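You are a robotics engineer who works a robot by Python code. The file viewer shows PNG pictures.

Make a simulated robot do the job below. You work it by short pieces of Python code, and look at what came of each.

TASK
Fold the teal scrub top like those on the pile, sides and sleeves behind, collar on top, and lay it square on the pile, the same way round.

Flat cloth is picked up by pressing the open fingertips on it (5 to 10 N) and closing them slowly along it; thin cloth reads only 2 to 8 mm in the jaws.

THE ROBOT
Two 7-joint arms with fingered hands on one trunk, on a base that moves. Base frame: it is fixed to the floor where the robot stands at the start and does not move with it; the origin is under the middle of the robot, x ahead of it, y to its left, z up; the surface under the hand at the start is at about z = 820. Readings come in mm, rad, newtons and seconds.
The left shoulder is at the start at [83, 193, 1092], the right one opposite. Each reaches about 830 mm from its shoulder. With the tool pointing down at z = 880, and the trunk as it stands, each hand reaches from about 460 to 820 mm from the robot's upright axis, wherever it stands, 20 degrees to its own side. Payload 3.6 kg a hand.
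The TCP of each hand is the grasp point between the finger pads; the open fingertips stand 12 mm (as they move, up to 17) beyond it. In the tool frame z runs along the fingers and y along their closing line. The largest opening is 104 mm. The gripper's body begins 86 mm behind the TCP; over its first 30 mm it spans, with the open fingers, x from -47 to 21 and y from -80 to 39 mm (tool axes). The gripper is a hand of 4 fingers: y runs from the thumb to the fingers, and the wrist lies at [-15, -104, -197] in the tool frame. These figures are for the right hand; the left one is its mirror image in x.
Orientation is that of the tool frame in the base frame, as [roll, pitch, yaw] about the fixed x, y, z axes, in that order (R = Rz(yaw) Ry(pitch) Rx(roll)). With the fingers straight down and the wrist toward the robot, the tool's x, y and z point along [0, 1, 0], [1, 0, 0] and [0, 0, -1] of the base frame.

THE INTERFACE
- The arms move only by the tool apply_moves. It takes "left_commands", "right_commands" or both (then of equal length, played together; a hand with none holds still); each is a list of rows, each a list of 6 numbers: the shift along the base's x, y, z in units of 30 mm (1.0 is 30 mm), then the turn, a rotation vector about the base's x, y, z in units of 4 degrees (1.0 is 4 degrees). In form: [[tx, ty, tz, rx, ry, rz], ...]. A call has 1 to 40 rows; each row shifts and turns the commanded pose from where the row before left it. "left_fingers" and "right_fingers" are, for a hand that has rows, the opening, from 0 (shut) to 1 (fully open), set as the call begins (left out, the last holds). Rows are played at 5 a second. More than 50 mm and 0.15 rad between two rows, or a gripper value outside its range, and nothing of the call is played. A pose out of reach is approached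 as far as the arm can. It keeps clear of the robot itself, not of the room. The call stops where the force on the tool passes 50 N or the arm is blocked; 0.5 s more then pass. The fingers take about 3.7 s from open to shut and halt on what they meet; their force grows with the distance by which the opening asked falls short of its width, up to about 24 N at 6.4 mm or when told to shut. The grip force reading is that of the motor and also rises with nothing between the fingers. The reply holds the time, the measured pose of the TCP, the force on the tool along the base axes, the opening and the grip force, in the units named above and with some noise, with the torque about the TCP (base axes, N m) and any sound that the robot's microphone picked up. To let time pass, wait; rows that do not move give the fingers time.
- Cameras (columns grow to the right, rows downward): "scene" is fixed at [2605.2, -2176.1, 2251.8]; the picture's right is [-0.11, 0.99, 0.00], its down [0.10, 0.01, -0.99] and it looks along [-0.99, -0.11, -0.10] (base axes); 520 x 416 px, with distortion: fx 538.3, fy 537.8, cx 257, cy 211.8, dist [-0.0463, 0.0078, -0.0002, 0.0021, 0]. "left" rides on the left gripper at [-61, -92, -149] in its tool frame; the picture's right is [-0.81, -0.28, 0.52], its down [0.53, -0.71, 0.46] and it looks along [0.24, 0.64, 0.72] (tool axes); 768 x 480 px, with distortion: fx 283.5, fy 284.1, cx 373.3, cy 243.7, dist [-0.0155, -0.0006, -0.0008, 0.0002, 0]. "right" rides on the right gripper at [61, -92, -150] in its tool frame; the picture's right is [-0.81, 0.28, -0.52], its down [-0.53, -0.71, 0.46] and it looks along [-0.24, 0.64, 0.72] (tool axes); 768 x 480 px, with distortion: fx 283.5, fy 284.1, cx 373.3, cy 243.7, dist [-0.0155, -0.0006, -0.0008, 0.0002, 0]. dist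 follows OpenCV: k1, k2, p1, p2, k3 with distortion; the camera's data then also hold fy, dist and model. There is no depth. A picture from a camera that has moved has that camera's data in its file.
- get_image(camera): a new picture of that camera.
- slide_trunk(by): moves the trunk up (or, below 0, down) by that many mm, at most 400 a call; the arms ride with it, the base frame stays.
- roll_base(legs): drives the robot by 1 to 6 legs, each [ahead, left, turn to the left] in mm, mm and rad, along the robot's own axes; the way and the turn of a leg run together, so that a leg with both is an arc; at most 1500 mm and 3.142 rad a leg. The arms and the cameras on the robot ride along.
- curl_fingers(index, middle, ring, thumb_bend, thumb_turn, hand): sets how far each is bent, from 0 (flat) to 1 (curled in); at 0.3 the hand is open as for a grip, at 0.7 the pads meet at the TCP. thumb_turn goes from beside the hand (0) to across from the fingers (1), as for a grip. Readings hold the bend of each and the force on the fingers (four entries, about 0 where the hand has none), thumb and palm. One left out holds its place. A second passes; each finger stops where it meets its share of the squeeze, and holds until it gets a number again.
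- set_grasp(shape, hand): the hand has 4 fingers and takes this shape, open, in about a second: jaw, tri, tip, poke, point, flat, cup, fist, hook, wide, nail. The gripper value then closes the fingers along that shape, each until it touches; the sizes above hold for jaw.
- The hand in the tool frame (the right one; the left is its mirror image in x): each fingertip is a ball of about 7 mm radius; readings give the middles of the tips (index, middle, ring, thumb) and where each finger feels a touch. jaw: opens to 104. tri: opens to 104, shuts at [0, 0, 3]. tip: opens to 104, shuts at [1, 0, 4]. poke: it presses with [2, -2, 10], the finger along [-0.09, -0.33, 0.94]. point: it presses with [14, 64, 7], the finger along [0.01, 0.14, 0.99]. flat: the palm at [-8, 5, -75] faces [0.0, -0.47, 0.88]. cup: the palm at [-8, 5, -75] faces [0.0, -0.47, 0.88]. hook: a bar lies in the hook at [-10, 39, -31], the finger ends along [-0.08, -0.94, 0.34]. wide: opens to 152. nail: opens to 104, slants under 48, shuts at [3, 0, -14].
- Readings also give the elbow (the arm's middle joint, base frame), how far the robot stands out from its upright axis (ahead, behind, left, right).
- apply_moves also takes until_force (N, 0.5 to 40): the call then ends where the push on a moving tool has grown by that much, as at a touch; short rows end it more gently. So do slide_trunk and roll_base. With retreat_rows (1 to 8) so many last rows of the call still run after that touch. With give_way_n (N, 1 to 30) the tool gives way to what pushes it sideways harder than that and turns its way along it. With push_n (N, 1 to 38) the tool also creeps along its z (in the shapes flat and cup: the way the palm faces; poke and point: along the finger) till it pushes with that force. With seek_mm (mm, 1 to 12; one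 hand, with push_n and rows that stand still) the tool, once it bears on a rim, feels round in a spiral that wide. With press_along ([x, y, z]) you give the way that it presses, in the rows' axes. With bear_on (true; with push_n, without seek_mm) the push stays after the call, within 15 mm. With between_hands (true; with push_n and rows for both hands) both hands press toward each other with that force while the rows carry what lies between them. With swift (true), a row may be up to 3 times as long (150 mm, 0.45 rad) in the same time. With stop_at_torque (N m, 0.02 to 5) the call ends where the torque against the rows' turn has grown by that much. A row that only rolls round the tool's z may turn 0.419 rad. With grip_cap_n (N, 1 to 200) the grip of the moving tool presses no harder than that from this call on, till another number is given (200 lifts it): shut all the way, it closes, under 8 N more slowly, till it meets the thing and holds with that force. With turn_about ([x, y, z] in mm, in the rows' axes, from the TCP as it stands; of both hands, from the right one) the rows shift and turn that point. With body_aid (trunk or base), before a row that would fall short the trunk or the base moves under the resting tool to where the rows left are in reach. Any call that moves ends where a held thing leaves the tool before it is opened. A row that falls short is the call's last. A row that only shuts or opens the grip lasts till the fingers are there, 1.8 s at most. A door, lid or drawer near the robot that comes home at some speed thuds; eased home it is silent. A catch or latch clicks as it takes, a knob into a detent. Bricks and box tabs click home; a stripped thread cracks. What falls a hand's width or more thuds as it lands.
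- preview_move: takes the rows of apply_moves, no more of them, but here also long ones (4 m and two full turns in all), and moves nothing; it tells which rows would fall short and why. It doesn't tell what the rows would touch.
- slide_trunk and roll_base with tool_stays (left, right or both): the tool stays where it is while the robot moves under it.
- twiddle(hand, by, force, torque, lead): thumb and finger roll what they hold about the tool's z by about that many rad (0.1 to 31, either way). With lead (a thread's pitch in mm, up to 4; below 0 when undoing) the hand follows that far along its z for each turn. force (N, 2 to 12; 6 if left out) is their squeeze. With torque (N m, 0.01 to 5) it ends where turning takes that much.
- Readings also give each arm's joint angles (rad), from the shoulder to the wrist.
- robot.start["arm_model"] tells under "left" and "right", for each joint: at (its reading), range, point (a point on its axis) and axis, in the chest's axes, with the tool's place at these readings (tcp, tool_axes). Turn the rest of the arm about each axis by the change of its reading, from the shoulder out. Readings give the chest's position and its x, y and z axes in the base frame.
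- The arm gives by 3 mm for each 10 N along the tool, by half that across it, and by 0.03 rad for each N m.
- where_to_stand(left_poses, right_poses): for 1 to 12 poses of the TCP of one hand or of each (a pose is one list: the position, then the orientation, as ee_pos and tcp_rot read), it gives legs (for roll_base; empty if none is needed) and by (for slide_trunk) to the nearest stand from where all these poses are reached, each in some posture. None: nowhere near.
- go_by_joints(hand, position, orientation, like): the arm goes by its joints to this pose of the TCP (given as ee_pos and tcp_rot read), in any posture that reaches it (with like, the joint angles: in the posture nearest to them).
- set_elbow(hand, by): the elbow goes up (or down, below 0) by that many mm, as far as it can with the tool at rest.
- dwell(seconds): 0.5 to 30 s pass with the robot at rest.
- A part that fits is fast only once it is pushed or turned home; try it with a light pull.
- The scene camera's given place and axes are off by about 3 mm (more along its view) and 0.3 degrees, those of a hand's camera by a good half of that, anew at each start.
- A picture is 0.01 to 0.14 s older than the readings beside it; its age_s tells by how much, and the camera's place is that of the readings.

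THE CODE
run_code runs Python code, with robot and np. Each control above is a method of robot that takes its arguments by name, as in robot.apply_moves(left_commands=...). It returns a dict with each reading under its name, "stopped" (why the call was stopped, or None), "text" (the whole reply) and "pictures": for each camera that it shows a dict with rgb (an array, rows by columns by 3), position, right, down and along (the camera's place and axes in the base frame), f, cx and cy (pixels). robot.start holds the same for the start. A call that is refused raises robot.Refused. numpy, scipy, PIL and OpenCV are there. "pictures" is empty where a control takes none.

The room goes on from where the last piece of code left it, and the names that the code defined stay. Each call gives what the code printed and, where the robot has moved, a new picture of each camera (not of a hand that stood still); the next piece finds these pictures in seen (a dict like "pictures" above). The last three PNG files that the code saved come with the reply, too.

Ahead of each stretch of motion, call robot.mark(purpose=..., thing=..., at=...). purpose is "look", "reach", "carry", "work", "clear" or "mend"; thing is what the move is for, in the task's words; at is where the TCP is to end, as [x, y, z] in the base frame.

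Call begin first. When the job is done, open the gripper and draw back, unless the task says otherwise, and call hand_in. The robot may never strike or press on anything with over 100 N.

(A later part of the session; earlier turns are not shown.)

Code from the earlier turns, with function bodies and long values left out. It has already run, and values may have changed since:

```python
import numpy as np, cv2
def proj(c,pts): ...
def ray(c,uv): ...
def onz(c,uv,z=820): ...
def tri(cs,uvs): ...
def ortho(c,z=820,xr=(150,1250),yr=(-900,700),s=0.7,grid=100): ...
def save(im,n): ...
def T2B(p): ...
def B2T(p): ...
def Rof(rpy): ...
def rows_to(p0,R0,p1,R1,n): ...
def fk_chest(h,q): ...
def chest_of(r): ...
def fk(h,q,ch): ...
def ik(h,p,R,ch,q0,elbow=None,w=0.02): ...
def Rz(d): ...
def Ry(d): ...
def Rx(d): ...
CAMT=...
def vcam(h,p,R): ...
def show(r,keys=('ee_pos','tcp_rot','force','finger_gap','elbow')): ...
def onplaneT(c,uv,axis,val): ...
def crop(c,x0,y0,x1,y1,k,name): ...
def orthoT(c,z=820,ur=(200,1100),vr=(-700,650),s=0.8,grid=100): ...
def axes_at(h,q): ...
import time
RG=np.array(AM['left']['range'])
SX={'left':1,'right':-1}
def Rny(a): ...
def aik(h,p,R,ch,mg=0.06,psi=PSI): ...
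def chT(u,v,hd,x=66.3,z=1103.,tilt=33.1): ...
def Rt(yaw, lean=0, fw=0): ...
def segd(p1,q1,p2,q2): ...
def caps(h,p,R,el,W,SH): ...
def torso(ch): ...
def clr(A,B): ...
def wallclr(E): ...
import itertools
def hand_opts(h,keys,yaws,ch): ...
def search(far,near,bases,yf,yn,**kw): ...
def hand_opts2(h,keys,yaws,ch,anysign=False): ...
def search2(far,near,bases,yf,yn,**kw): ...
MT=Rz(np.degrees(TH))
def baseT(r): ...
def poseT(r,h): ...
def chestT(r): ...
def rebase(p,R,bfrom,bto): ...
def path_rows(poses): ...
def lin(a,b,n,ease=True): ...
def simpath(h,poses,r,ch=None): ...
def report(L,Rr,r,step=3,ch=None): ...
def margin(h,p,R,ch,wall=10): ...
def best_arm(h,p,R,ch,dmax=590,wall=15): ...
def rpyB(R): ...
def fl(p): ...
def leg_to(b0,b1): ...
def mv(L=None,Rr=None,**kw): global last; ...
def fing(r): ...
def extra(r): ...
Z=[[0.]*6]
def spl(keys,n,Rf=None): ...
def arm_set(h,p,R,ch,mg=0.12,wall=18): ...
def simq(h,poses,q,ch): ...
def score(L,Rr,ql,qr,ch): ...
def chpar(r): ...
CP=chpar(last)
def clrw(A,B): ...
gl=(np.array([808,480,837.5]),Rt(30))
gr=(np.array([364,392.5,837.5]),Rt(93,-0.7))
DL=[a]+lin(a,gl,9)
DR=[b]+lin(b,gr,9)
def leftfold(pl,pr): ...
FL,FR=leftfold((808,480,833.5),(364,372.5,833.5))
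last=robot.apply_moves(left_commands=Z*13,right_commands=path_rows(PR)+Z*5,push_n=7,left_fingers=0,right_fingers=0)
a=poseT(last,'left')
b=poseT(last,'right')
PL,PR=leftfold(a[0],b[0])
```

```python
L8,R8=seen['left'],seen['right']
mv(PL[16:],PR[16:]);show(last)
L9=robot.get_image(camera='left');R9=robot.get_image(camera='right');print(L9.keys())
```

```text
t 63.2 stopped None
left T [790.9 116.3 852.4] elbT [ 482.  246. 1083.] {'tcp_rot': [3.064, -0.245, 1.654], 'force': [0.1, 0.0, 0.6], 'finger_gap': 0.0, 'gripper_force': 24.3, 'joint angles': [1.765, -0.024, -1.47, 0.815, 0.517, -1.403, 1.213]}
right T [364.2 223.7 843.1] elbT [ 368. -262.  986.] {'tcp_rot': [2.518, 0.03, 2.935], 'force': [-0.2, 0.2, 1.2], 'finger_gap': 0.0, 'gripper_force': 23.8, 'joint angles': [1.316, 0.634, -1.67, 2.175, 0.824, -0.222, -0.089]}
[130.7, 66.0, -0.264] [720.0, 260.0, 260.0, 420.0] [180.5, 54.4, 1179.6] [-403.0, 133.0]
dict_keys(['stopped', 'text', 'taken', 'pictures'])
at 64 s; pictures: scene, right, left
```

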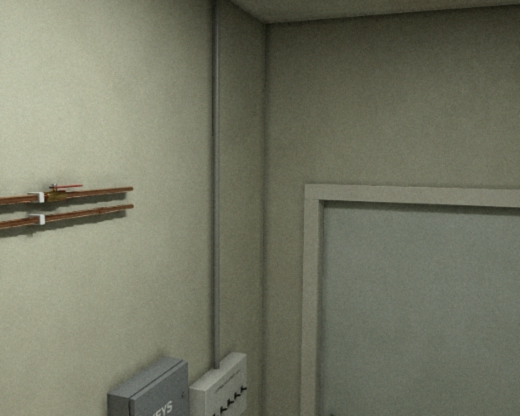

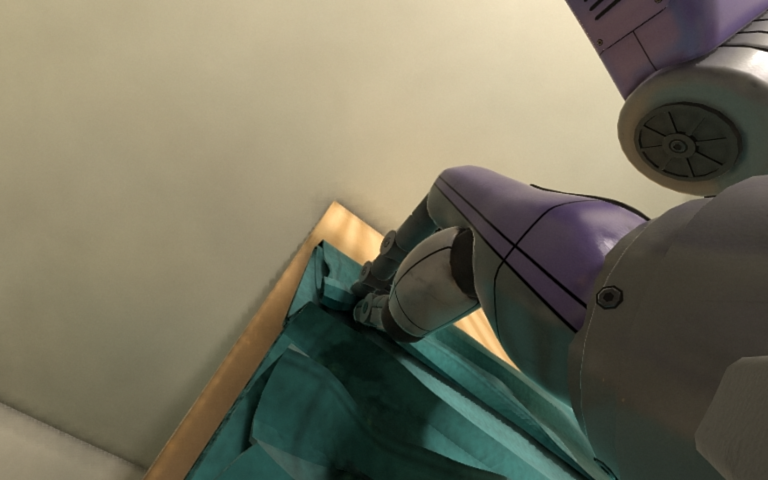

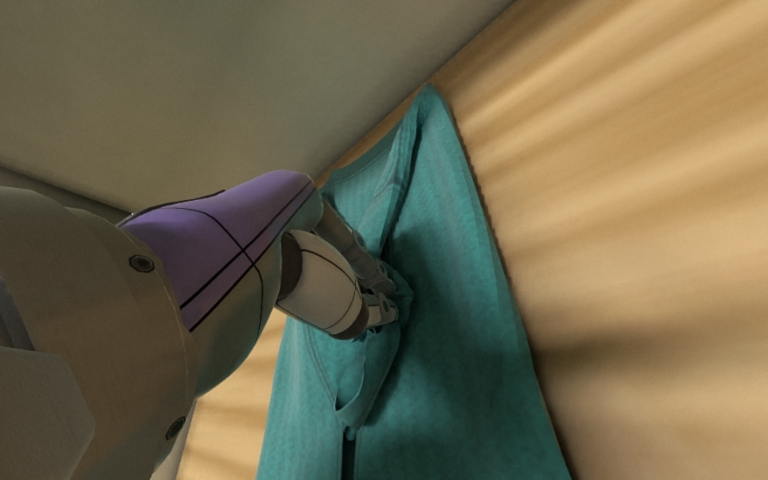

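```python
L9,R9=seen['left'],seen['right']
save(orthoT(L9,824,ur=(550,1100),vr=(-150,500),s=1.4),'ol.png');save(orthoT(R9,824,ur=(250,800),vr=(0,600),s=1.4),'or.png')
print(onplaneT(L9,[(430,85),(478,185),(520,310),(571,478),(287,320),(257,478)],2,824).round())
print(onplaneT(R9,[(323,241),(455,325),(570,405),(185,478)],2,824).round())
```

```text
[[1009.   64.  824.]
 [ 860.   46.  824.]
 [ 771.   43.  824.]
 [ 704.   41.  824.]
 [ 823.  289.  824.]
 [ 681.  302.  824.]]
[[325. 329. 824.]
 [511. 349. 824.]
 [722. 345. 824.]
 [317. 110. 824.]]
at 64 s; pictures: ol.png, or.png
```

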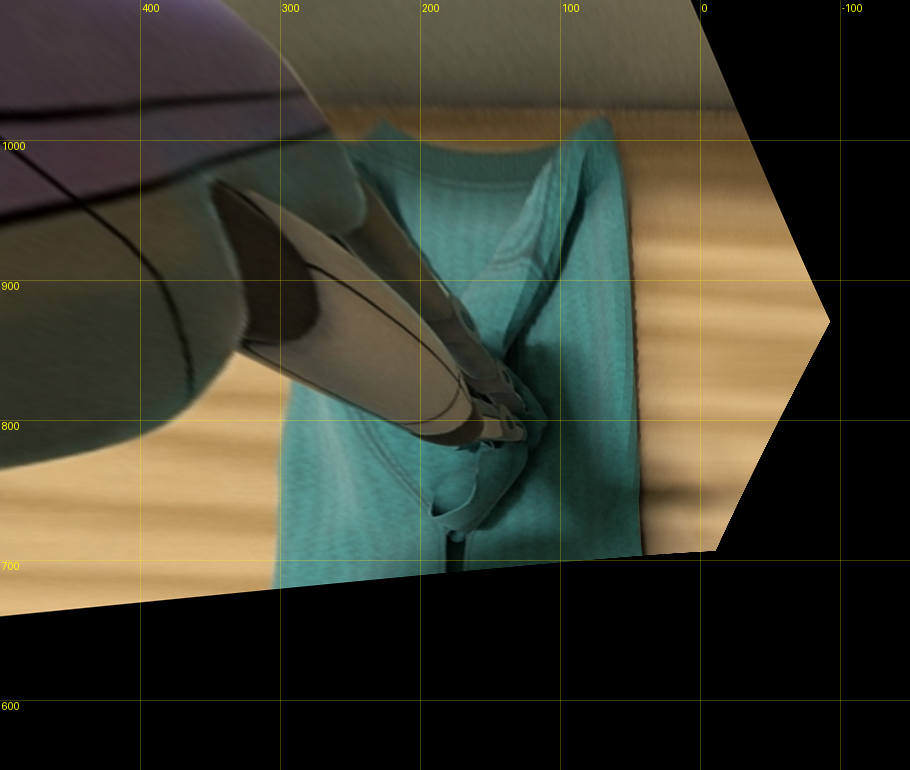

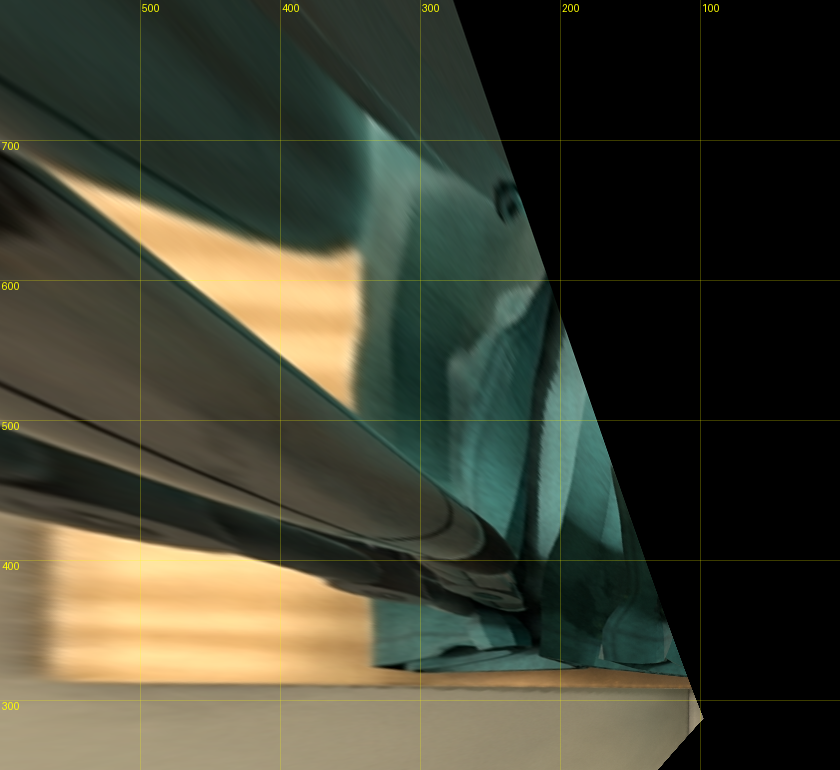

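```python
a=poseT(last,'left');b=poseT(last,'right')
PL=spl([(0,*a[0],18,15),(0.3,792,116,854,18,15),(0.6,792,112,864,16,12),(1,785,110,930,10,5)],16)
PR=spl([(0,*b[0],93,36),(0.25,364,223,848,93,33),(0.6,364,195,853,93,20),(1,364,165,900,93,8)],16);PL[0]=a;PR[0]=b
report(PL,PR,last,4)
robot.mark(purpose='clear',thing='left side of the scrub top',at=fl(T2B(PL[-1][0])))
mv(PL,PR,left_fingers=0.45,right_fingers=0.43);show(last)
```

```text
0 L el [ 481.  247. 1083.] [ 1.8 -0.  -1.5  0.8  0.5 -1.4  1.2] R el [ 367. -262.  985.] [ 1.3  0.6 -1.7  2.2  0.8 -0.2 -0.1] clr 112
4 L el [ 481.  246. 1083.] [ 1.8 -0.  -1.5  0.8  0.5 -1.4  1.2] R el [ 365. -259.  981.] [ 1.3  0.6 -1.6  2.2  0.9 -0.3 -0.1] clr 104
8 L el [ 483.  254. 1086.] [ 1.8 -0.  -1.5  0.9  0.5 -1.4  1.2] R el [ 375. -260.  991.] [ 1.3  0.6 -1.6  2.3  0.8 -0.6 -0. ] clr 104
12 L el [ 487.  276. 1096.] [ 1.8  0.1 -1.4  1.   0.6 -1.4  1.2] R el [ 387. -257. 1004.] [ 1.4  0.6 -1.5  2.4  0.9 -0.8  0.1] clr 111
16 L el [ 491.  309. 1116.] [ 1.9  0.2 -1.4  1.1  0.7 -1.4  1.1] R el [ 415. -250. 1038.] [ 1.5  0.6 -1.5  2.4  1.  -1.   0.2] clr 115
t 67.7 stopped None
left T [784.6 109.8 930.3] elbT [ 491.  308. 1112.] {'tcp_rot': [3.124, -0.094, 1.496], 'force': [0.1, -0.1, 0.0], 'finger_gap': 46.5, 'gripper_force': 0.0, 'joint angles': [1.855, 0.171, -1.356, 1.145, 0.677, -1.435, 1.117]}
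right T [364.5 165.2 900.1] elbT [ 424. -251. 1056.] {'tcp_rot': [3.002, 0.009, 2.948], 'force': [0.2, 0.1, -0.1], 'finger_gap': 44.8, 'gripper_force': 0.1, 'joint angles': [1.632, 0.59, -1.55, 2.44, 1.009, -0.929, 0.222]}
[130.7, 66.0, -0.264] [740.0, 260.0, 290.0, 400.0] [180.8, 54.4, 1178.8] [-403.0, 133.0]
at 68 s; pictures: scene, right, left
```

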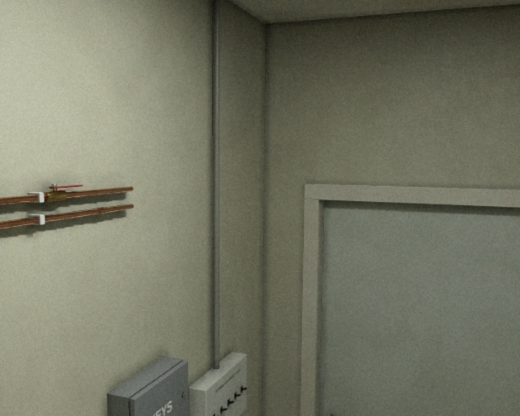

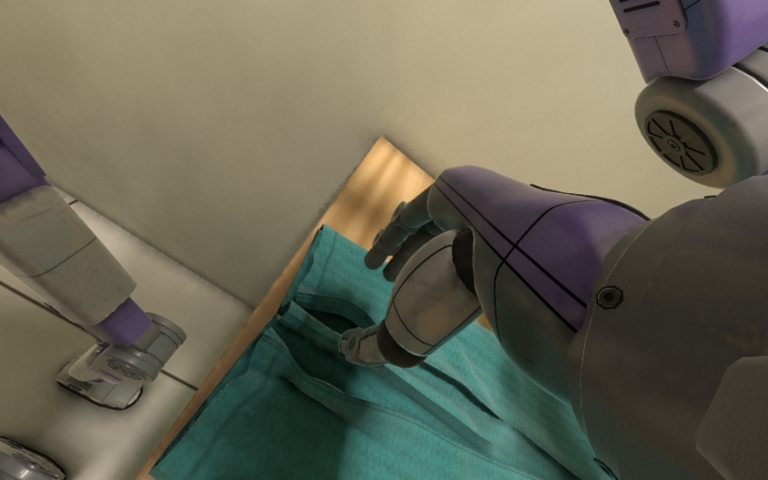

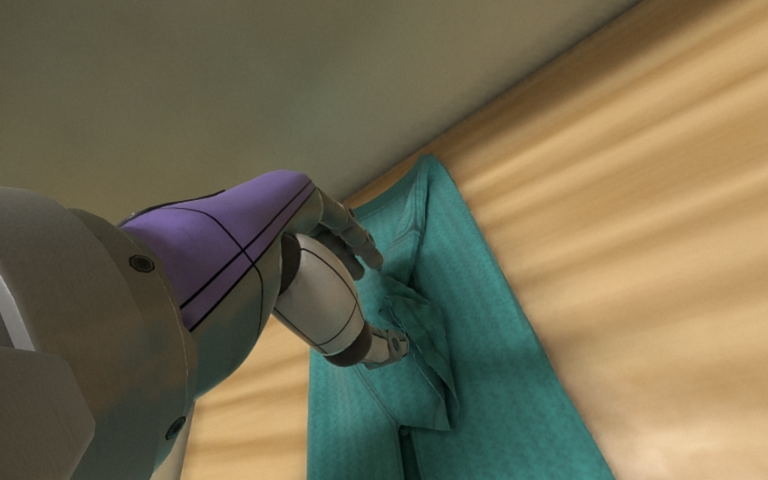

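```python
L10,R10=seen['left'],seen['right']
save(orthoT(L10,826,ur=(550,1100),vr=(-150,500),s=1.4),'ol.png');save(orthoT(R10,826,ur=(250,800),vr=(-50,550),s=1.6),'or.png')
crop(R10,140,200,560,480,2,'z.png')
```

```text
at 68 s; pictures: ol.png, or.png, z.png
```

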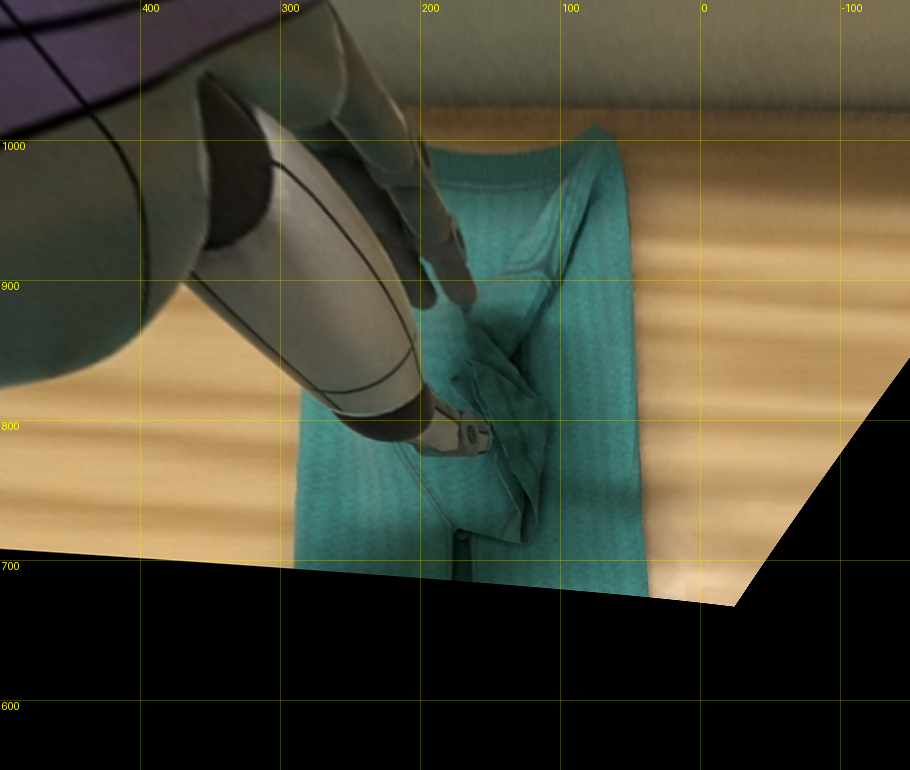

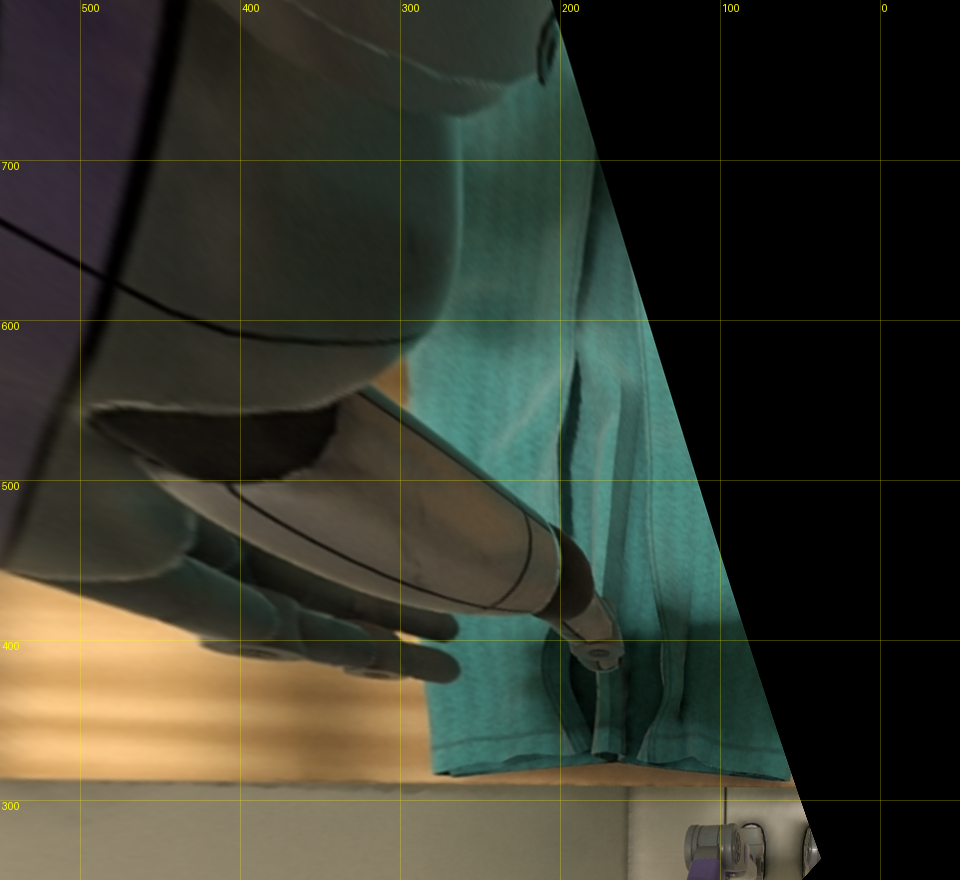

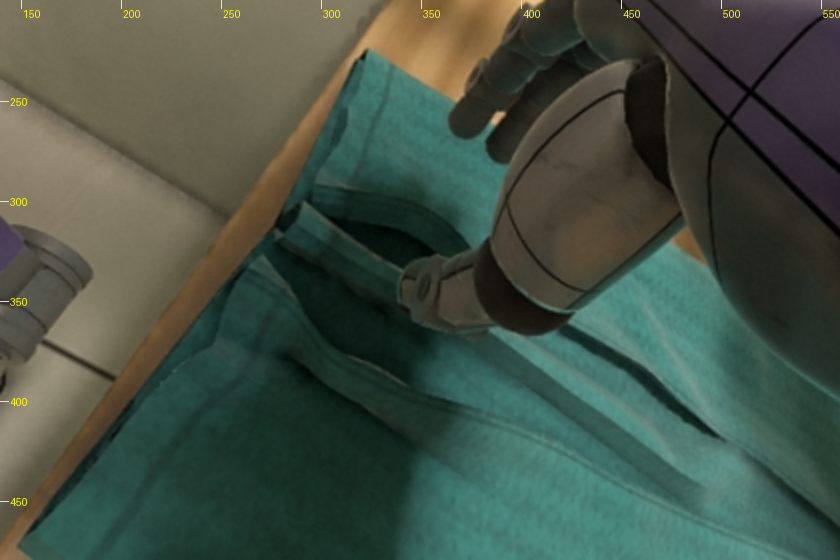

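```python
CP0=dict(x=66.3,z=1103.,tilt=33.1)
def body_ok(b,m=15):
    # rear, hips and shoulders against walls and table edge
    pts=np.array([[-265,0],[-230,130],[-230,-130],[-80,190],[-80,-190],[30,140],[30,-140],[55,0]],float)
    w=(Rz(b[2])[:2,:2]@pts.T).T+b[:2]
    return (w[:,1]<568-m).all() and (w[:,1]>-612+m).all() and (w[:,0]<308-m).all()
def pair(pl,Rl,pr,Rr_,ch,dmax=588,mg=0.12,wall=12):
    A=arm_set('left',pl,Rl,ch,mg,wall);B=arm_set('right',pr,Rr_,ch,mg,wall)
    if A is None or B is None: return None
    dl=np.linalg.norm(A[2]-A[3]);dr=np.linalg.norm(B[2]-B[3])
    if max(dl,dr)>dmax: return None
    if min(wallclr(A[2]),wallclr(B[2]))<-12: return None
    def pick(X,h):
        Q,E=X[:2];m=np.minimum(Q-RG[:,0],RG[:,1]-Q).min(1)
        k=np.argsort(-(np.minimum(m,0.45)+0.001*((E-X[3])@(ch[1][:,1]*SX[h]))))[0];return Q[k],E[k],m[k]
    ql,el,ml=pick(A,'left');qr,er,mr=pick(B,'right')
    ca=caps('left',np.array(pl,float),Rl,el,A[2],A[3]);cb=caps('right',np.array(pr,float),Rr_,er,B[2],B[3]);T=torso(ch)
    return dict(arm=round(clr(ca,cb)),tor=round(min(clr(ca[1:],T),clr(cb[1:],T))),ml=round(float(ml),2),mr=round(float(mr),2),dl=round(dl),dr=round(dr),el=el.round().tolist(),er=er.round().tolist())
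def sc(r): return min(r['arm'],r['tor']+10,r['ml']*200,r['mr']*200)
t=time.time()
for cp in (CP,):
  for yl,yr in((60,135),(75,135),(90,135),(60,105),(90,105),(60,165),(90,165)):
    res=[]
    for b in itertools.product((0,50,100,150),(-340,-280,-220,-160),(45,60,75,90)):
        if not body_ok(np.array(b,float)): continue
        r=pair((350,75,838),Rt(yl),(350,265,838),Rt(yr),chT(*b,**cp))
        if r: res.append((sc(r),b,r))
    print('pick',yl,yr)
    for x in sorted(res,key=lambda x:-x[0])[:3]:print('  ',x)
for cp in (CP0,CP):
  for yl,yr in((-120,-45),(-90,-45),(-60,-45),(-90,-15),(-60,-15),(-90,-75),(-30,-15),(0,0)):
    res=[]
    for b in itertools.product((100,150,200,230),(-300,-250,-200,-150,-100,-50,0),(-60,-45,-30,-15,0)):
        if not body_ok(np.array(b,float)): continue
        r=pair((795,-325,890),Rt(yl),(795,-520,890),Rt(yr),chT(*b,**cp))
        if r: res.append((sc(r),b,r))
    print('final',cp['z'],yl,yr)
    for x in sorted(res,key=lambda x:-x[0])[:3]:print('  ',x)
print(time.time()-t)
```

```text
': 40, 'tor': 118, 'ml': 0.27, 'mr': 0.7, 'dl': 390, 'dr': 544, 'el': [173.0, 180.0, 1152.0], 'er': [507.0, -27.0, 1089.0]})
final 1103.0 -120 -45
   (47, (150, -200, -30), {'arm': 47, 'tor': 131, 'ml': 0.58, 'mr': 0.28, 'dl': 567, 'dr': 587, 'el': [631.0, -65.0, 1090.0], 'er': [425.0, -502.0, 1090.0]})
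   (38.0, (150, -250, -30), {'arm': 47, 'tor': 129, 'ml': 0.57, 'mr': 0.19, 'dl': 555, 'dr': 585, 'el': [627.0, -71.0, 1090.0], 'er': [430.0, -526.0, 1065.0]})
   (32.0, (200, -200, -15), {'arm': 47, 'tor': 212, 'ml': 0.62, 'mr': 0.16, 'dl': 569, 'dr': 483, 'el': [643.0, -50.0, 1090.0], 'er': [474.0, -523.0, 933.0]})
final 1103.0 -90 -45
   (52, (100, -300, -15), {'arm': 52, 'tor': 166, 'ml': 0.63, 'mr': 0.26, 'dl': 586, 'dr': 582, 'el': [542.0, -110.0, 1090.0], 'er': [436.0, -526.0, 1026.0]})
   (52, (150, -250, -15), {'arm': 52, 'tor': 206, 'ml': 0.81, 'mr': 0.27, 'dl': 547, 'dr': 530, 'el': [589.0, -33.0, 1090.0], 'er': [458.0, -518.0, 960.0]})
   (52, (150, -200, -30), {'arm': 52, 'tor': 131, 'ml': 0.83, 'mr': 0.28, 'dl': 513, 'dr': 587, 'el': [622.0, 0.0, 1090.0], 'er': [425.0, -502.0, 1090.0]})
final 1103.0 -60 -45
   (54, (100, -300, 0), {'arm': 54, 'tor': 177, 'ml': 0.52, 'mr': 0.3, 'dl': 585, 'dr': 529, 'el': [496.0, -98.0, 1090.0], 'er': [459.0, -474.0, 945.0]})
   (54, (100, -250, -15), {'arm': 54, 'tor': 186, 'ml': 0.83, 'mr': 0.44, 'dl': 544, 'dr': 580, 'el': [539.0, -35.0, 1090.0], 'er': [432.0, -524.0, 1043.0]})
   (54, (100, -200, -15), {'arm': 54, 'tor': 186, 'ml': 0.77, 'mr': 0.57, 'dl': 559, 'dr': 582, 'el': [543.0, -30.0, 1090.0], 'er': [426.0, -511.0, 1090.0]})
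final 1103.0 -90 -15
   (94, (150, -200, -15), {'arm': 94, 'tor': 224, 'ml': 0.78, 'mr': 0.47, 'dl': 561, 'dr': 520, 'el': [593.0, -28.0, 1090.0], 'er': [435.0, -523.0, 951.0]})
   (94, (150, -150, -30), {'arm': 94, 'tor': 167, 'ml': 0.83, 'mr': 0.47, 'dl': 529, 'dr': 584, 'el': [630.0, 6.0, 1090.0], 'er': [401.0, -509.0, 1090.0]})
   (94, (150, -150, -15), {'arm': 94, 'tor': 193, 'ml': 0.61, 'mr': 0.59, 'dl': 580, 'dr': 531, 'el': [590.0, -32.0, 1090.0], 'er': [421.0, -524.0, 981.0]})
final 1103.0 -60 -15
   (92, (100, -200, -15), {'arm': 92, 'tor': 223, 'ml': 0.77, 'mr': 0.58, 'dl': 559, 'dr': 569, 'el': [543.0, -30.0, 1090.0], 'er': [411.0, -523.0, 1013.0]})
   (92, (100, -150, -15), {'arm': 92, 'tor': 191, 'ml': 0.6, 'mr': 0.72, 'dl': 579, 'dr': 580, 'el': [540.0, -34.0, 1090.0], 'er': [401.0, -516.0, 1090.0]})
   (92, (150, -200, -15), {'arm': 92, 'tor': 229, 'ml': 0.83, 'mr': 0.47, 'dl': 513, 'dr': 520, 'el': [590.0, 10.0, 1090.0], 'er': [435.0, -523.0, 951.0]})
final 1103.0 -90 -75
   (52, (150, -300, -15), {'arm': 52, 'tor': 103, 'ml': 0.79, 'mr': 0.28, 'dl': 537, 'dr': 579, 'el': [580.0, -45.0, 1090.0], 'er': [489.0, -527.0, 1143.0]})
   (52, (150, -250, -15), {'arm': 52, 'tor': 147, 'ml': 0.81, 'mr': 0.44, 'dl': 547, 'dr': 574, 'el': [589.0, -33.0, 1090.0], 'er': [485.0, -526.0, 1121.0]})
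   (52, (150, -200, -15), {'arm': 52, 'tor': 170, 'ml': 0.78, 'mr': 0.45, 'dl': 561, 'dr': 573, 'el': [593.0, -28.0, 1090.0], 'er': [477.0, -506.0, 1114.0]})
final 1103.0 -30 -15
   (62, (100, -300, 0), {'arm': 62, 'tor': 195, 'ml': 0.62, 'mr': 0.38, 'dl': 550, 'dr': 507, 'el': [494.0, -69.0, 1090.0], 'er': [449.0, -515.0, 927.0]})
   (62, (100, -250, -15), {'arm': 62, 'tor': 206, 'ml': 0.83, 'mr': 0.39, 'dl': 513, 'dr': 562, 'el': [538.0, -28.0, 1090.0], 'er': [419.0, -521.0, 987.0]})
   (62, (100, -250, 0), {'arm': 62, 'tor': 166, 'ml': 0.46, 'mr': 0.41, 'dl': 566, 'dr': 511, 'el': [496.0, -67.0, 1090.0], 'er': [444.0, -518.0, 935.0]})
final 1103.0 0 0
   (23, (100, -300, -15), {'arm': 23, 'tor': 183, 'ml': 0.72, 'mr': 0.21, 'dl': 492, 'dr': 561, 'el': [535.0, -65.0, 1089.0], 'er': [422.0, -522.0, 979.0]})
   (23, (100, -300, 0), {'arm': 23, 'tor': 179, 'ml': 0.53, 'mr': 0.4, 'dl': 546, 'dr': 509, 'el': [496.0, -95.0, 1090.0], 'er': [449.0, -515.0, 928.0]})
   (23, (100, -250, -15), {'arm': 23, 'tor': 208, 'ml': 0.7, 'mr': 0.4, 'dl': 512, 'dr': 565, 'el': [542.0, -61.0, 1090.0], 'er': [418.0, -525.0, 989.0]})
final 1180.3 -120 -45
   (47, (200, -300, -15), {'arm': 47, 'tor': 184, 'ml': 0.66, 'mr': 0.27, 'dl': 556, 'dr': 498, 'el': [627.0, -76.0, 1127.0], 'er': [457.0, -526.0, 965.0]})
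   (47, (200, -250, -15), {'arm': 47, 'tor': 202, 'ml': 0.68, 'mr': 0.3, 'dl': 568, 'dr': 496, 'el': [632.0, -69.0, 1127.0], 'er': [453.0, -515.0, 968.0]})
   (47, (200, -200, -15), {'arm': 47, 'tor': 225, 'ml': 0.63, 'mr': 0.35, 'dl': 584, 'dr': 498, 'el': [630.0, -71.0, 1127.0], 'er': [447.0, -527.0, 990.0]})
final 1180.3 -90 -45
   (52, (150, -300, -15), {'arm': 52, 'tor': 187, 'ml': 0.81, 'mr': 0.28, 'dl': 552, 'dr': 547, 'el': [573.0, -59.0, 1127.0], 'er': [440.0, -525.0, 1009.0]})
   (52, (150, -250, -15), {'arm': 52, 'tor': 206, 'ml': 0.82, 'mr': 0.44, 'dl': 562, 'dr': 545, 'el': [580.0, -49.0, 1127.0], 'er': [437.0, -520.0, 1017.0]})
   (52, (150, -200, -15), {'arm': 52, 'tor': 230, 'ml': 0.71, 'mr': 0.53, 'dl': 576, 'dr': 547, 'el': [582.0, -47.0, 1127.0], 'er': [433.0, -527.0, 1047.0]})
final 1180.3 -60 -45
   (54, (150, -300, -15), {'arm': 54, 'tor': 187, 'ml': 1.01, 'mr': 0.28, 'dl': 500, 'dr': 547, 'el': [560.0, -18.0, 1127.0], 'er': [440.0, -525.0, 1009.0]})
   (54, (150, -300, 0), {'arm': 54, 'tor': 193, 'ml': 0.68, 'mr': 0.34, 'dl': 551, 'dr': 494, 'el': [530.0, -51.0, 1127.0], 'er': [453.0, -476.0, 957.0]})
   (54, (150, -250, -15), {'arm': 54, 'tor': 206, 'ml': 0.99, 'mr': 0.44, 'dl': 512, 'dr': 545, 'el': [572.0, -6.0, 1127.0], 'er': [437.0, -520.0, 1017.0]})
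final 1180.3 -90 -15
   (94, (150, -200, -15), {'arm': 94, 'tor': 228, 'ml': 0.71, 'mr': 0.61, 'dl': 576, 'dr': 535, 'el': [582.0, -47.0, 1127.0], 'er': [412.0, -524.0, 1008.0]})
   (94, (200, -250, -15), {'arm': 94, 'tor': 205, 'ml': 0.95, 'mr': 0.47, 'dl': 514, 'dr': 478, 'el': [622.0, -4.0, 1127.0], 'er': [435.0, -527.0, 952.0]})
   (94, (200, -200, -15), {'arm': 94, 'tor': 228, 'ml': 0.87, 'mr': 0.53, 'dl': 530, 'dr': 486, 'el': [630.0, 3.0, 1127.0], 'er': [427.0, -527.0, 968.0]})
final 1180.3 -60 -15
   (92, (100, -200, -15), {'arm': 92, 'tor': 230, 'ml': 0.71, 'mr': 0.63, 'dl': 574, 'dr': 583, 'el': [532.0, -48.0, 1127.0], 'er': [401.0, -526.0, 1095.0]})
   (92, (150, -250, 0), {'arm': 92, 'tor': 212, 'ml': 0.54, 'mr': 0.47, 'dl': 564, 'dr': 478, 'el': [533.0, -44.0, 1118.0], 'er': [435.0, -520.0, 952.0]})
   (92, (150, -200, -15), {'arm': 92, 'tor': 228, 'ml': 0.86, 'mr': 0.61, 'dl': 528, 'dr': 535, 'el': [580.0, -0.0, 1127.0], 'er': [412.0, -524.0, 1008.0]})
final 1180.3 -90 -75
   (52, (150, -200, -15), {'arm': 52, 'tor': 200, 'ml': 0.71, 'mr': 0.48, 'dl': 576, 'dr': 588, 'el': [582.0, -47.0, 1127.0], 'er': [473.0, -482.0, 1127.0]})
   (52, (200, -200, -15), {'arm': 52, 'tor': 194, 'ml': 0.87, 'mr': 0.35, 'dl': 530, 'dr': 538, 'el': [630.0, 3.0, 1127.0], 'er': [509.0, -526.0, 1204.0]})
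   (52, (200, -200, 0), {'arm': 52, 'tor': 183, 'ml': 0.37, 'mr': 0.27, 'dl': 582, 'dr': 487, 'el': [581.0, -46.0, 1121.0], 'er': [502.0, -361.0, 958.0]})
final 1180.3 -30 -15
   (62, (100, -300, 0), {'arm': 62, 'tor': 214, 'ml': 0.56, 'mr': 0.52, 'dl': 565, 'dr': 523, 'el': [484.0, -86.0, 1127.0], 'er': [421.0, -526.0, 981.0]})
   (62, (100, -250, -15), {'arm': 62, 'tor': 209, 'ml': 0.9, 'mr': 0.44, 'dl': 528, 'dr': 577, 'el': [529.0, -39.0, 1127.0], 'er': [403.0, -525.0, 1052.0]})
   (62, (100, -250, 0), {'arm': 62, 'tor': 188, 'ml': 0.4, 'mr': 0.61, 'dl': 580, 'dr': 526, 'el': [482.0, -87.0, 1120.0], 'er': [418.0, -524.0, 991.0]})
final 1180.3 0 0
   (23, (100, -300, -15), {'arm': 23, 'tor': 188, 'ml': 0.84, 'mr': 0.25, 'dl': 508, 'dr': 575, 'el': [526.0, -75.0, 1127.0], 'er': [405.0, -528.0, 1038.0]})
   (23, (100, -300, 0), {'arm': 23, 'tor': 204, 'ml': 0.49, 'mr': 0.51, 'dl': 561, 'dr': 524, 'el': [483.0, -110.0, 1118.0], 'er': [421.0, -526.0, 981.0]})
   (23, (100, -250, -15), {'arm': 23, 'tor': 208, 'ml': 0.79, 'mr': 0.41, 'dl': 527, 'dr': 580, 'el': [532.0, -71.0, 1127.0], 'er': [403.0, -523.0, 1051.0]})
1.679018497467041
at 68 s; pictures: none, as the robot has not moved
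```

```python
for yl,yr in((60,135),(90,135),(105,135),(90,105),(90,165),(120,165),(90,180)):
    res=[]
    for b in itertools.product((0,50,100,150),(-330,-280,-220,-160),(45,60,75,90,105)):
        if not body_ok(np.array(b,float)): continue
        r=pair((350,75,838),Rt(yl),(350,265,838),Rt(yr),chT(*b,**CP))
        if r: res.append((sc(r),b,r))
    print('pick',yl,yr)
    for x in sorted(res,key=lambda x:-x[0])[:3]:print('  ',x)
for cp in (CP,CP0,dict(x=75,z=1028,tilt=38.3)):
  for yl,yr in((0,0),(-15,15)):
    res=[]
    for b in itertools.product((160,180,200,220,235),(50,100,150,200),(-15,-7,0,7,15)):
        if not body_ok(np.array(b,float)): continue
        r=pair((968,250,838),Rt(yl),(968,82,838),Rt(yr),chT(*b,**cp),dmax=594)
        if r: res.append((-b[0],b,r))
    print('shoulder',cp['z'],yl,yr)
    for x in sorted(res,key=lambda x:-x[0])[:3]:print('  ',x)
```

```text
pick 60 135
   (43, (0, -220, 60), {'arm': 43, 'tor': 158, 'ml': 0.34, 'mr': 0.93, 'dl': 439, 'dr': 526, 'el': [57.0, 169.0, 1064.0], 'er': [456.0, -80.0, 1100.0]})
   (43, (0, -160, 45), {'arm': 43, 'tor': 136, 'ml': 0.38, 'mr': 0.71, 'dl': 394, 'dr': 526, 'el': [160.0, 226.0, 1152.0], 'er': [445.0, -83.0, 1087.0]})
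   (43, (0, -160, 60), {'arm': 43, 'tor': 125, 'ml': 0.22, 'mr': 1.0, 'dl': 436, 'dr': 476, 'el': [81.0, 197.0, 1047.0], 'er': [486.0, -76.0, 1099.0]})
pick 90 135
   (48, (100, -220, 60), {'arm': 48, 'tor': 118, 'ml': 0.27, 'mr': 0.85, 'dl': 390, 'dr': 491, 'el': [173.0, 180.0, 1152.0], 'er': [539.0, -64.0, 1084.0]})
   (48, (150, -280, 60), {'arm': 48, 'tor': 137, 'ml': 0.37, 'mr': 0.59, 'dl': 354, 'dr': 537, 'el': [164.0, 160.0, 1172.0], 'er': [530.0, -66.0, 1088.0]})
   (48, (150, -220, 60), {'arm': 48, 'tor': 91, 'ml': 0.24, 'mr': 0.78, 'dl': 344, 'dr': 480, 'el': [200.0, 197.0, 1154.0], 'er': [575.0, -47.0, 1084.0]})
pick 105 135
   (34, (100, -220, 60), {'arm': 34, 'tor': 127, 'ml': 0.2, 'mr': 0.85, 'dl': 416, 'dr': 491, 'el': [185.0, 168.0, 1151.0], 'er': [539.0, -64.0, 1084.0]})
   (32, (150, -280, 60), {'arm': 32, 'tor': 145, 'ml': 0.24, 'mr': 0.59, 'dl': 379, 'dr': 537, 'el': [172.0, 154.0, 1153.0], 'er': [530.0, -66.0, 1088.0]})
   (30.0, (100, -280, 75), {'arm': 41, 'tor': 142, 'ml': 0.15, 'mr': 1.0, 'dl': 468, 'dr': 496, 'el': [108.0, 92.0, 1099.0], 'er': [538.0, -61.0, 1099.0]})
pick 90 105
   (45, (150, -220, 60), {'arm': 45, 'tor': 91, 'ml': 0.24, 'mr': 0.79, 'dl': 344, 'dr': 443, 'el': [200.0, 197.0, 1154.0], 'er': [574.0, -55.0, 1064.0]})
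   (43, (100, -280, 75), {'arm': 43, 'tor': 142, 'ml': 0.23, 'mr': 0.89, 'dl': 443, 'dr': 455, 'el': [87.0, 105.0, 1098.0], 'er': [545.0, -69.0, 1098.0]})
   (36, (100, -220, 60), {'arm': 36, 'tor': 118, 'ml': 0.27, 'mr': 0.86, 'dl': 390, 'dr': 450, 'el': [173.0, 180.0, 1152.0], 'er': [545.0, -73.0, 1082.0]})
pick 90 165
   (48.0, (150, -220, 60), {'arm': 69, 'tor': 91, 'ml': 0.24, 'mr': 0.65, 'dl': 344, 'dr': 532, 'el': [200.0, 197.0, 1154.0], 'er': [545.0, -18.0, 1088.0]})
   (44, (100, -280, 75), {'arm': 44, 'tor': 142, 'ml': 0.23, 'mr': 0.8, 'dl': 443, 'dr': 549, 'el': [87.0, 105.0, 1098.0], 'er': [503.0, -26.0, 1100.0]})
   (40, (100, -220, 60), {'arm': 40, 'tor': 118, 'ml': 0.27, 'mr': 0.7, 'dl': 390, 'dr': 544, 'el': [173.0, 180.0, 1152.0], 'er': [507.0, -27.0, 1089.0]})
pick 120 165
   (20, (150, -160, 45), {'arm': 20, 'tor': 99, 'ml': 0.16, 'mr': 0.44, 'dl': 354, 'dr': 527, 'el': [308.0, 228.0, 1154.0], 'er': [539.0, -22.0, 1075.0]})
pick 90 180
   (48.0, (150, -220, 60), {'arm': 51, 'tor': 91, 'ml': 0.24, 'mr': 0.54, 'dl': 344, 'dr': 558, 'el': [200.0, 197.0, 1154.0], 'er': [518.0, 3.0, 1090.0]})
   (30, (100, -160, 60), {'arm': 30, 'tor': 84, 'ml': 0.17, 'mr': 0.78, 'dl': 390, 'dr': 513, 'el': [202.0, 208.0, 1134.0], 'er': [532.0, 6.0, 1086.0]})
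   (26.0, (150, -160, 60), {'arm': 55, 'tor': 50, 'ml': 0.13, 'mr': 0.76, 'dl': 344, 'dr': 501, 'el': [237.0, 224.0, 1134.0], 'er': [569.0, 19.0, 1085.0]})
shoulder 1180.3 0 0
   (-235, (235, 50, 7), {'arm': -4, 'tor': 215, 'ml': 0.5, 'mr': 0.51, 'dl': 594, 'dr': 583, 'el': [585.0, 310.0, 1100.0], 'er': [634.0, -100.0, 1094.0]})
   (-235, (235, 100, 0), {'arm': -4, 'tor': 197, 'ml': 0.76, 'mr': 0.4, 'dl': 571, 'dr': 592, 'el': [603.0, 375.0, 1100.0], 'er': [612.0, -64.0, 1096.0]})
   (-235, (235, 150, 0), {'arm': -4, 'tor': 222, 'ml': 0.65, 'mr': 0.57, 'dl': 576, 'dr': 581, 'el': [611.0, 391.0, 1100.0], 'er': [612.0, -65.0, 1093.0]})
shoulder 1180.3 -15 15
   (-235, (235, 100, 0), {'arm': 48, 'tor': 204, 'ml': 0.74, 'mr': 0.44, 'dl': 578, 'dr': 593, 'el': [602.0, 378.0, 1100.0], 'er': [613.0, -77.0, 1096.0]})
   (-235, (235, 150, 0), {'arm': 48, 'tor': 225, 'ml': 0.67, 'mr': 0.6, 'dl': 580, 'dr': 584, 'el': [610.0, 398.0, 1100.0], 'er': [613.0, -74.0, 1100.0]})
   (-235, (235, 200, 0), {'arm': 48, 'tor': 220, 'ml': 0.55, 'mr': 0.71, 'dl': 586, 'dr': 579, 'el': [614.0, 409.0, 1100.0], 'er': [607.0, -60.0, 1100.0]})
shoulder 1103.0 0 0
   (-200, (200, 150, 0), {'arm': -4, 'tor': 182, 'ml': 0.57, 'mr': 0.48, 'dl': 588, 'dr': 593, 'el': [594.0, 367.0, 1062.0], 'er': [595.0, -38.0, 1062.0]})
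   (-220, (220, 50, 7), {'arm': -4, 'tor': 195, 'ml': 0.61, 'mr': 0.55, 'dl': 587, 'dr': 576, 'el': [582.0, 326.0, 1062.0], 'er': [637.0, -112.0, 1062.0]})
   (-220, (220, 100, 0), {'arm': -4, 'tor': 177, 'ml': 0.79, 'mr': 0.45, 'dl': 564, 'dr': 585, 'el': [601.0, 385.0, 1062.0], 'er': [615.0, -79.0, 1062.0]})
shoulder 1103.0 -15 15
   (-220, (220, 100, 0), {'arm': 48, 'tor': 184, 'ml': 0.81, 'mr': 0.49, 'dl': 571, 'dr': 586, 'el': [600.0, 389.0, 1062.0], 'er': [615.0, -92.0, 1062.0]})
   (-220, (220, 150, 0), {'arm': 48, 'tor': 210, 'ml': 0.71, 'mr': 0.63, 'dl': 573, 'dr': 577, 'el': [608.0, 409.0, 1062.0], 'er': [612.0, -86.0, 1062.0]})
   (-220, (220, 200, 0), {'arm': 48, 'tor': 201, 'ml': 0.59, 'mr': 0.75, 'dl': 580, 'dr': 572, 'el': [614.0, 422.0, 1062.0], 'er': [605.0, -71.0, 1062.0]})
shoulder 1028 0 0
   (-200, (200, 150, 0), {'arm': -4, 'tor': 161, 'ml': 0.63, 'mr': 0.55, 'dl': 578, 'dr': 584, 'el': [601.0, 386.0, 1026.0], 'er': [603.0, -60.0, 1026.0]})
   (-200, (200, 200, 0), {'arm': -4, 'tor': 150, 'ml': 0.5, 'mr': 0.68, 'dl': 587, 'dr': 576, 'el': [604.0, 393.0, 1026.0], 'er': [599.0, -50.0, 1026.0]})
   (-220, (220, 50, 0), {'arm': -4, 'tor': 115, 'ml': 0.69, 'mr': 0.32, 'dl': 554, 'dr': 592, 'el': [595.0, 374.0, 1026.0], 'er': [619.0, -88.0, 1026.0]})
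shoulder 1028 -15 15
   (-200, (200, 150, 0), {'arm': 48, 'tor': 167, 'ml': 0.66, 'mr': 0.58, 'dl': 583, 'dr': 586, 'el': [600.0, 393.0, 1026.0], 'er': [603.0, -68.0, 1026.0]})
   (-200, (200, 200, 0), {'arm': 48, 'tor': 157, 'ml': 0.53, 'mr': 0.69, 'dl': 589, 'dr': 582, 'el': [604.0, 403.0, 1026.0], 'er': [598.0, -55.0, 1026.0]})
   (-220, (220, 50, 0), {'arm': 48, 'tor': 127, 'ml': 0.69, 'mr': 0.38, 'dl': 563, 'dr': 590, 'el': [594.0, 376.0, 1026.0], 'er': [622.0, -107.0, 1026.0]})
at 68 s; pictures: none, as the robot has not moved
```

```python
a=poseT(last,'left');b=poseT(last,'right');ch=chestT(last)
for tgt,Rr_ in [((375,200,900),Rt(85,8,35)),((380,230,900),Rt(80,0,40)),((390,230,890),Rt(70,0,40))]:
    PR=[b]+lin(b,(np.array(tgt,float),Rr_),8);PL=[a]*9
    c=np.array(tgt)+Rr_@CAMT['right']['p'];print('cam',c.round())
    vc=vcam('right',T2B(np.array(tgt,float)),MT@Rr_);print(proj(vc,T2B([[310,200,820],[420,200,450],[420,50,450],[420,400,450],[260,200,450]])).round().tolist())
    report(PL,PR,last,4);print(robot.preview_move(right_commands=path_rows(PR))['text'][:200])
```

```text
cam [233. 103. 971.]
[[200.0, 263.0], [65.0, 367.0], [-48.0, 520.0], [155.0, 252.0], [-110.0, 303.0]]
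0 L el [ 491.  308. 1111.] [ 1.9  0.2 -1.4  1.1  0.7 -1.4  1.1] R el [ 423. -251. 1054.] [ 1.6  0.6 -1.5  2.4  1.  -0.9  0.2] clr 112
4 no ik False True
8 no ik False True
right hand would fall short: row 4, 5, 6, 7 (row 4: joint 4 at its end (1 is at the shoulder); short by 4.0 mm and 0.087 rad; the last pose is in reach with the trunk moved by 50.0 mm; with body_aid t
cam [225. 150. 966.]
[[163.0, 295.0], [35.0, 346.0], [-83.0, 499.0], [134.0, 224.0], [-172.0, 279.0]]
0 L el [ 491.  308. 1111.] [ 1.9  0.2 -1.4  1.1  0.7 -1.4  1.1] R el [ 423. -251. 1054.] [ 1.6  0.6 -1.5  2.4  1.  -0.9  0.2] clr 112
4 no ik False True
8 L el [ 491.  308. 1111.] [ 1.9  0.2 -1.4  1.1  0.7 -1.4  1.1] R el [436. -91. 995.] [ 1.5  0.1 -1.8  2.4 -0.  -1.7  0.5] clr 77
right hand would fall short: row 4 (row 4: joint 4 at its end (1 is at the shoulder); short by 4.0 mm and 0.052 rad; another posture of the arm reaches the last pose; with body_aid the robot looks for
cam [226. 164. 948.]
[[153.0, 326.0], [8.0, 385.0], [-86.0, 566.0], [93.0, 236.0], [nan, nan]]
0 L el [ 491.  308. 1111.] [ 1.9  0.2 -1.4  1.1  0.7 -1.4  1.1] R el [ 423. -251. 1054.] [ 1.6  0.6 -1.5  2.4  1.  -0.9  0.2] clr 112
4 no ik False True
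8 L el [ 491.  308. 1111.] [ 1.9  0.2 -1.4  1.1  0.7 -1.4  1.1] R el [ 409. -103.  960.] [ 1.4  0.1 -1.8  2.4 -0.2 -1.7  0.5] clr 88
right hand would fall short: row 4 (row 4: joint 4 at its end (1 is at the shoulder); short by 10.0 mm and 0.122 rad; another posture of the arm reaches the last pose; with body_aid the robot looks fo
at 68 s; pictures: scene
```

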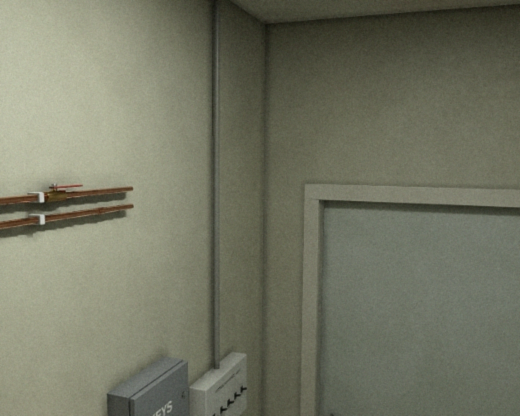

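```python
PR=spl([(0,*b[0],93,8,0),(0.5,372,225,895,92,6,10),(1,374,265,888,90,2,28)],9);PR[0]=b
print((PR[-1][0]+PR[-1][1]@CAMT['right']['p']).round())
report([a]*10,PR,last,3);tx=robot.preview_move(right_commands=path_rows(PR))['text'];print(tx[:200])
if tx.startswith('every'):
    robot.mark(purpose='look',thing='knee room under the table',at=fl(T2B(PR[-1][0])))
    mv(None,PR,right_fingers=0.36);show(last)
```

```text
[250. 169. 989.]
0 L el [ 491.  308. 1111.] [ 1.9  0.2 -1.4  1.1  0.7 -1.4  1.1] R el [ 423. -251. 1054.] [ 1.6  0.6 -1.5  2.4  1.  -0.9  0.2] clr 112
3 L el [ 491.  308. 1111.] [ 1.9  0.2 -1.4  1.1  0.7 -1.4  1.1] R el [ 445. -196. 1043.] [ 1.6  0.4 -1.6  2.4  0.8 -1.1  0.4] clr 82
6 L el [ 491.  308. 1111.] [ 1.9  0.2 -1.4  1.1  0.7 -1.4  1.1] R el [ 453. -142. 1030.] [ 1.6  0.2 -1.6  2.4  0.6 -1.2  0.4] clr 60
9 L el [ 491.  308. 1111.] [ 1.9  0.2 -1.4  1.1  0.7 -1.4  1.1] R el [ 454.  -84. 1025.] [ 1.6  0.  -1.7  2.3  0.3 -1.4  0.5] clr 49
every row is in reach
right fingertips at the last pose, as now bent (base frame): [[430.0, 196.0, 882.0], [445.0, 192.0, 890.0], [458.0, 189.0, 902.0], [421.0, 137.0, 884.0]]
t 69.9 stopped None
left T [784.7 109.8 929.8] elbT [ 491.  308. 1112.] {'tcp_rot': [3.124, -0.096, 1.496], 'force': [0.0, -0.1, 0.2], 'finger_gap': 46.5, 'gripper_force': 0.0, 'joint angles': [1.854, 0.171, -1.358, 1.141, 0.675, -1.433, 1.117]}
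right T [374.2 264.7 888.5] elbT [ 455.  -84. 1027.] {'tcp_rot': [3.104, 0.481, 2.878], 'force': [0.2, 0.6, -0.2], 'finger_gap': 38.2, 'gripper_force': 0.1, 'joint angles': [1.599, 0.037, -1.73, 2.311, 0.358, -1.445, 0.499]}
[130.7, 66.0, -0.264] [740.0, 260.0, 290.0, 260.0] [180.7, 54.5, 1179.5] [-403.0, 133.0]
at 70 s; pictures: scene, right
```

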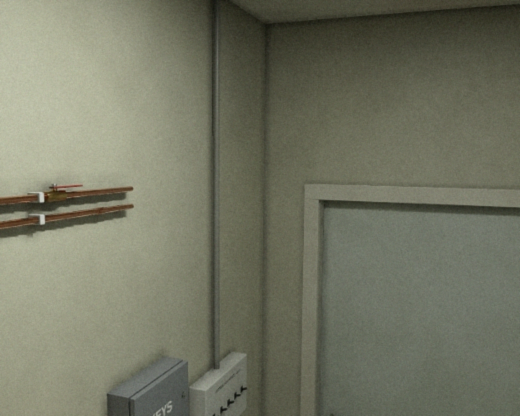

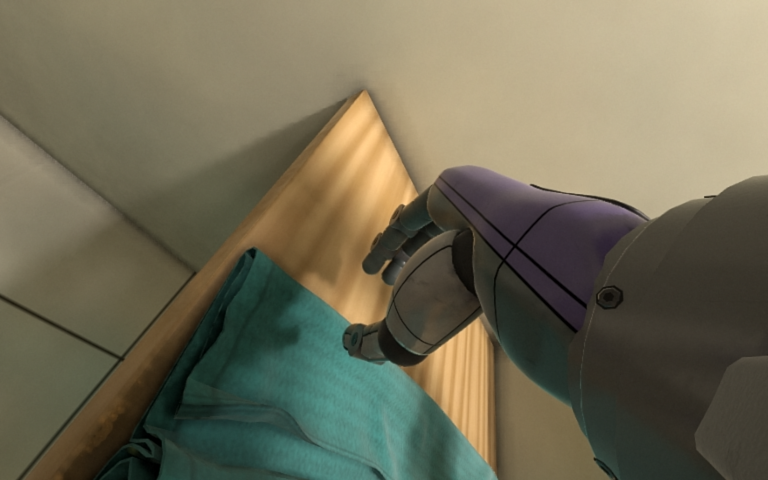

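```python
R11=seen['right'];print(onplaneT(R11,[(193,272),(120,360),(20,478)],2,0).round())
a=poseT(last,'left');b=poseT(last,'right');b0=baseT(last);ch=chestT(last)
ql0=np.array(last['left_joint angles']);qr0=np.array(last['right_joint angles'])
def swivel(h,pose,q,ch,dz):
    Q,E,W,SH=aik(h,pose[0],pose[1],ch,mg=0.05,psi=np.radians(np.arange(-180,180,2.)))
    i0=np.argmin(((Q-q)**2).sum(1));c=np.abs(E[:,2]-E[i0,2]-dz)+8*np.abs(Q-q).max(1);return Q[np.argmin(c)]
for B3 in [(250,100,0),(255,70,0),(255,60,5)]:
  for dz in (0,-50):
    hl=(np.array([960,245,905.]),Rt(-15));hr=(np.array([960,85,905.]),Rt(15))
    hl0=rebase(*hl,B3,b0);hr0=rebase(*hr,B3,b0)
    L=[a]+lin(a,hl0,12)+[hl0]*10
    Rr=spl([(0,*b[0],90,2,28),(0.35,470,130,905,70,0,10),(0.7,680,70,910,35,0,0),(1,*hr0[0],15+b0[2]-B3[2],0,0)],22);Rr[0]=b
    s1=score(L,Rr,ql0,qr0,ch)
    if s1 is None: print(B3,'no1');continue
    c3=chT(*B3,**CP);ql=swivel('left',hl,s1[1],c3,dz)
    K=lambda v,y:[(-1,960,v,905,y,0,0),(0,965,v,836,y,0,0),(0.5,915,v,915,y,0,5),(1,835,v,1010,y,0,14)]
    s2=score(spl(K(245,-15),16),spl(K(85,15),16),ql,s1[2],c3)
    if s2 is None: print(B3,'no2');continue
    B4=(B3[0]-330,B3[1],B3[2]);K=lambda v,y:[(0,505,v,1010,y,0,14),(0.5,430,v,930,y,0,28),(1,375,v,858,y,0,40),(1.5,320,v,870,y,0,20)]
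    s3=score(spl(K(245,-15),16),spl(K(85,15),16),s2[1],s2[2],chT(*B4,**CP))
    print(B3,dz,s1[0],'\n   ',s2[0],'\n   ',s3 and s3[0])
```

```text
[[541. 572.   0.]
 [544. 274.   0.]
 [540.  18.   0.]]
(250, 100, 0) 0 {'arm': 40, 'tor': 16, 'wall': 97, 'ml': 0.57, 'mr': 0.07, 'd': 564, 'step': 0.15} 
    {'arm': 40, 'tor': 170, 'wall': -22, 'ml': 0.49, 'mr': 0.53, 'd': 577, 'step': 0.18} 
    None
(250, 100, 0) -50 {'arm': 40, 'tor': 16, 'wall': 97, 'ml': 0.57, 'mr': 0.07, 'd': 564, 'step': 0.15} 
    {'arm': 40, 'tor': 170, 'wall': 21, 'ml': 0.49, 'mr': 0.53, 'd': 577, 'step': 0.18} 
    None
(255, 70, 0) 0 {'arm': 40, 'tor': 16, 'wall': 77, 'ml': 0.57, 'mr': 0.07, 'd': 568, 'step': 0.17} 
    {'arm': 40, 'tor': 162, 'wall': -10, 'ml': 0.47, 'mr': 0.46, 'd': 580, 'step': 0.18} 
    None
(255, 70, 0) -50 {'arm': 40, 'tor': 16, 'wall': 77, 'ml': 0.57, 'mr': 0.07, 'd': 568, 'step': 0.17} 
    {'arm': 40, 'tor': 162, 'wall': 34, 'ml': 0.47, 'mr': 0.46, 'd': 580, 'step': 0.18} 
    None
(255, 60, 5) 0 {'arm': 40, 'tor': 16, 'wall': 119, 'ml': 0.57, 'mr': 0.07, 'd': 561, 'step': 0.13} 
    {'arm': 40, 'tor': 163, 'wall': -1, 'ml': 0.55, 'mr': 0.53, 'd': 573, 'step': 0.18} 
    None
(255, 60, 5) -50 {'arm': 40, 'tor': 16, 'wall': 119, 'ml': 0.57, 'mr': 0.07, 'd': 561, 'step': 0.13} 
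    {'arm': 40, 'tor': 163, 'wall': 51, 'ml': 0.55, 'mr': 0.53, 'd': 573, 'step': 0.18} 
    None
at 70 s; pictures: none, as the robot has not moved
```

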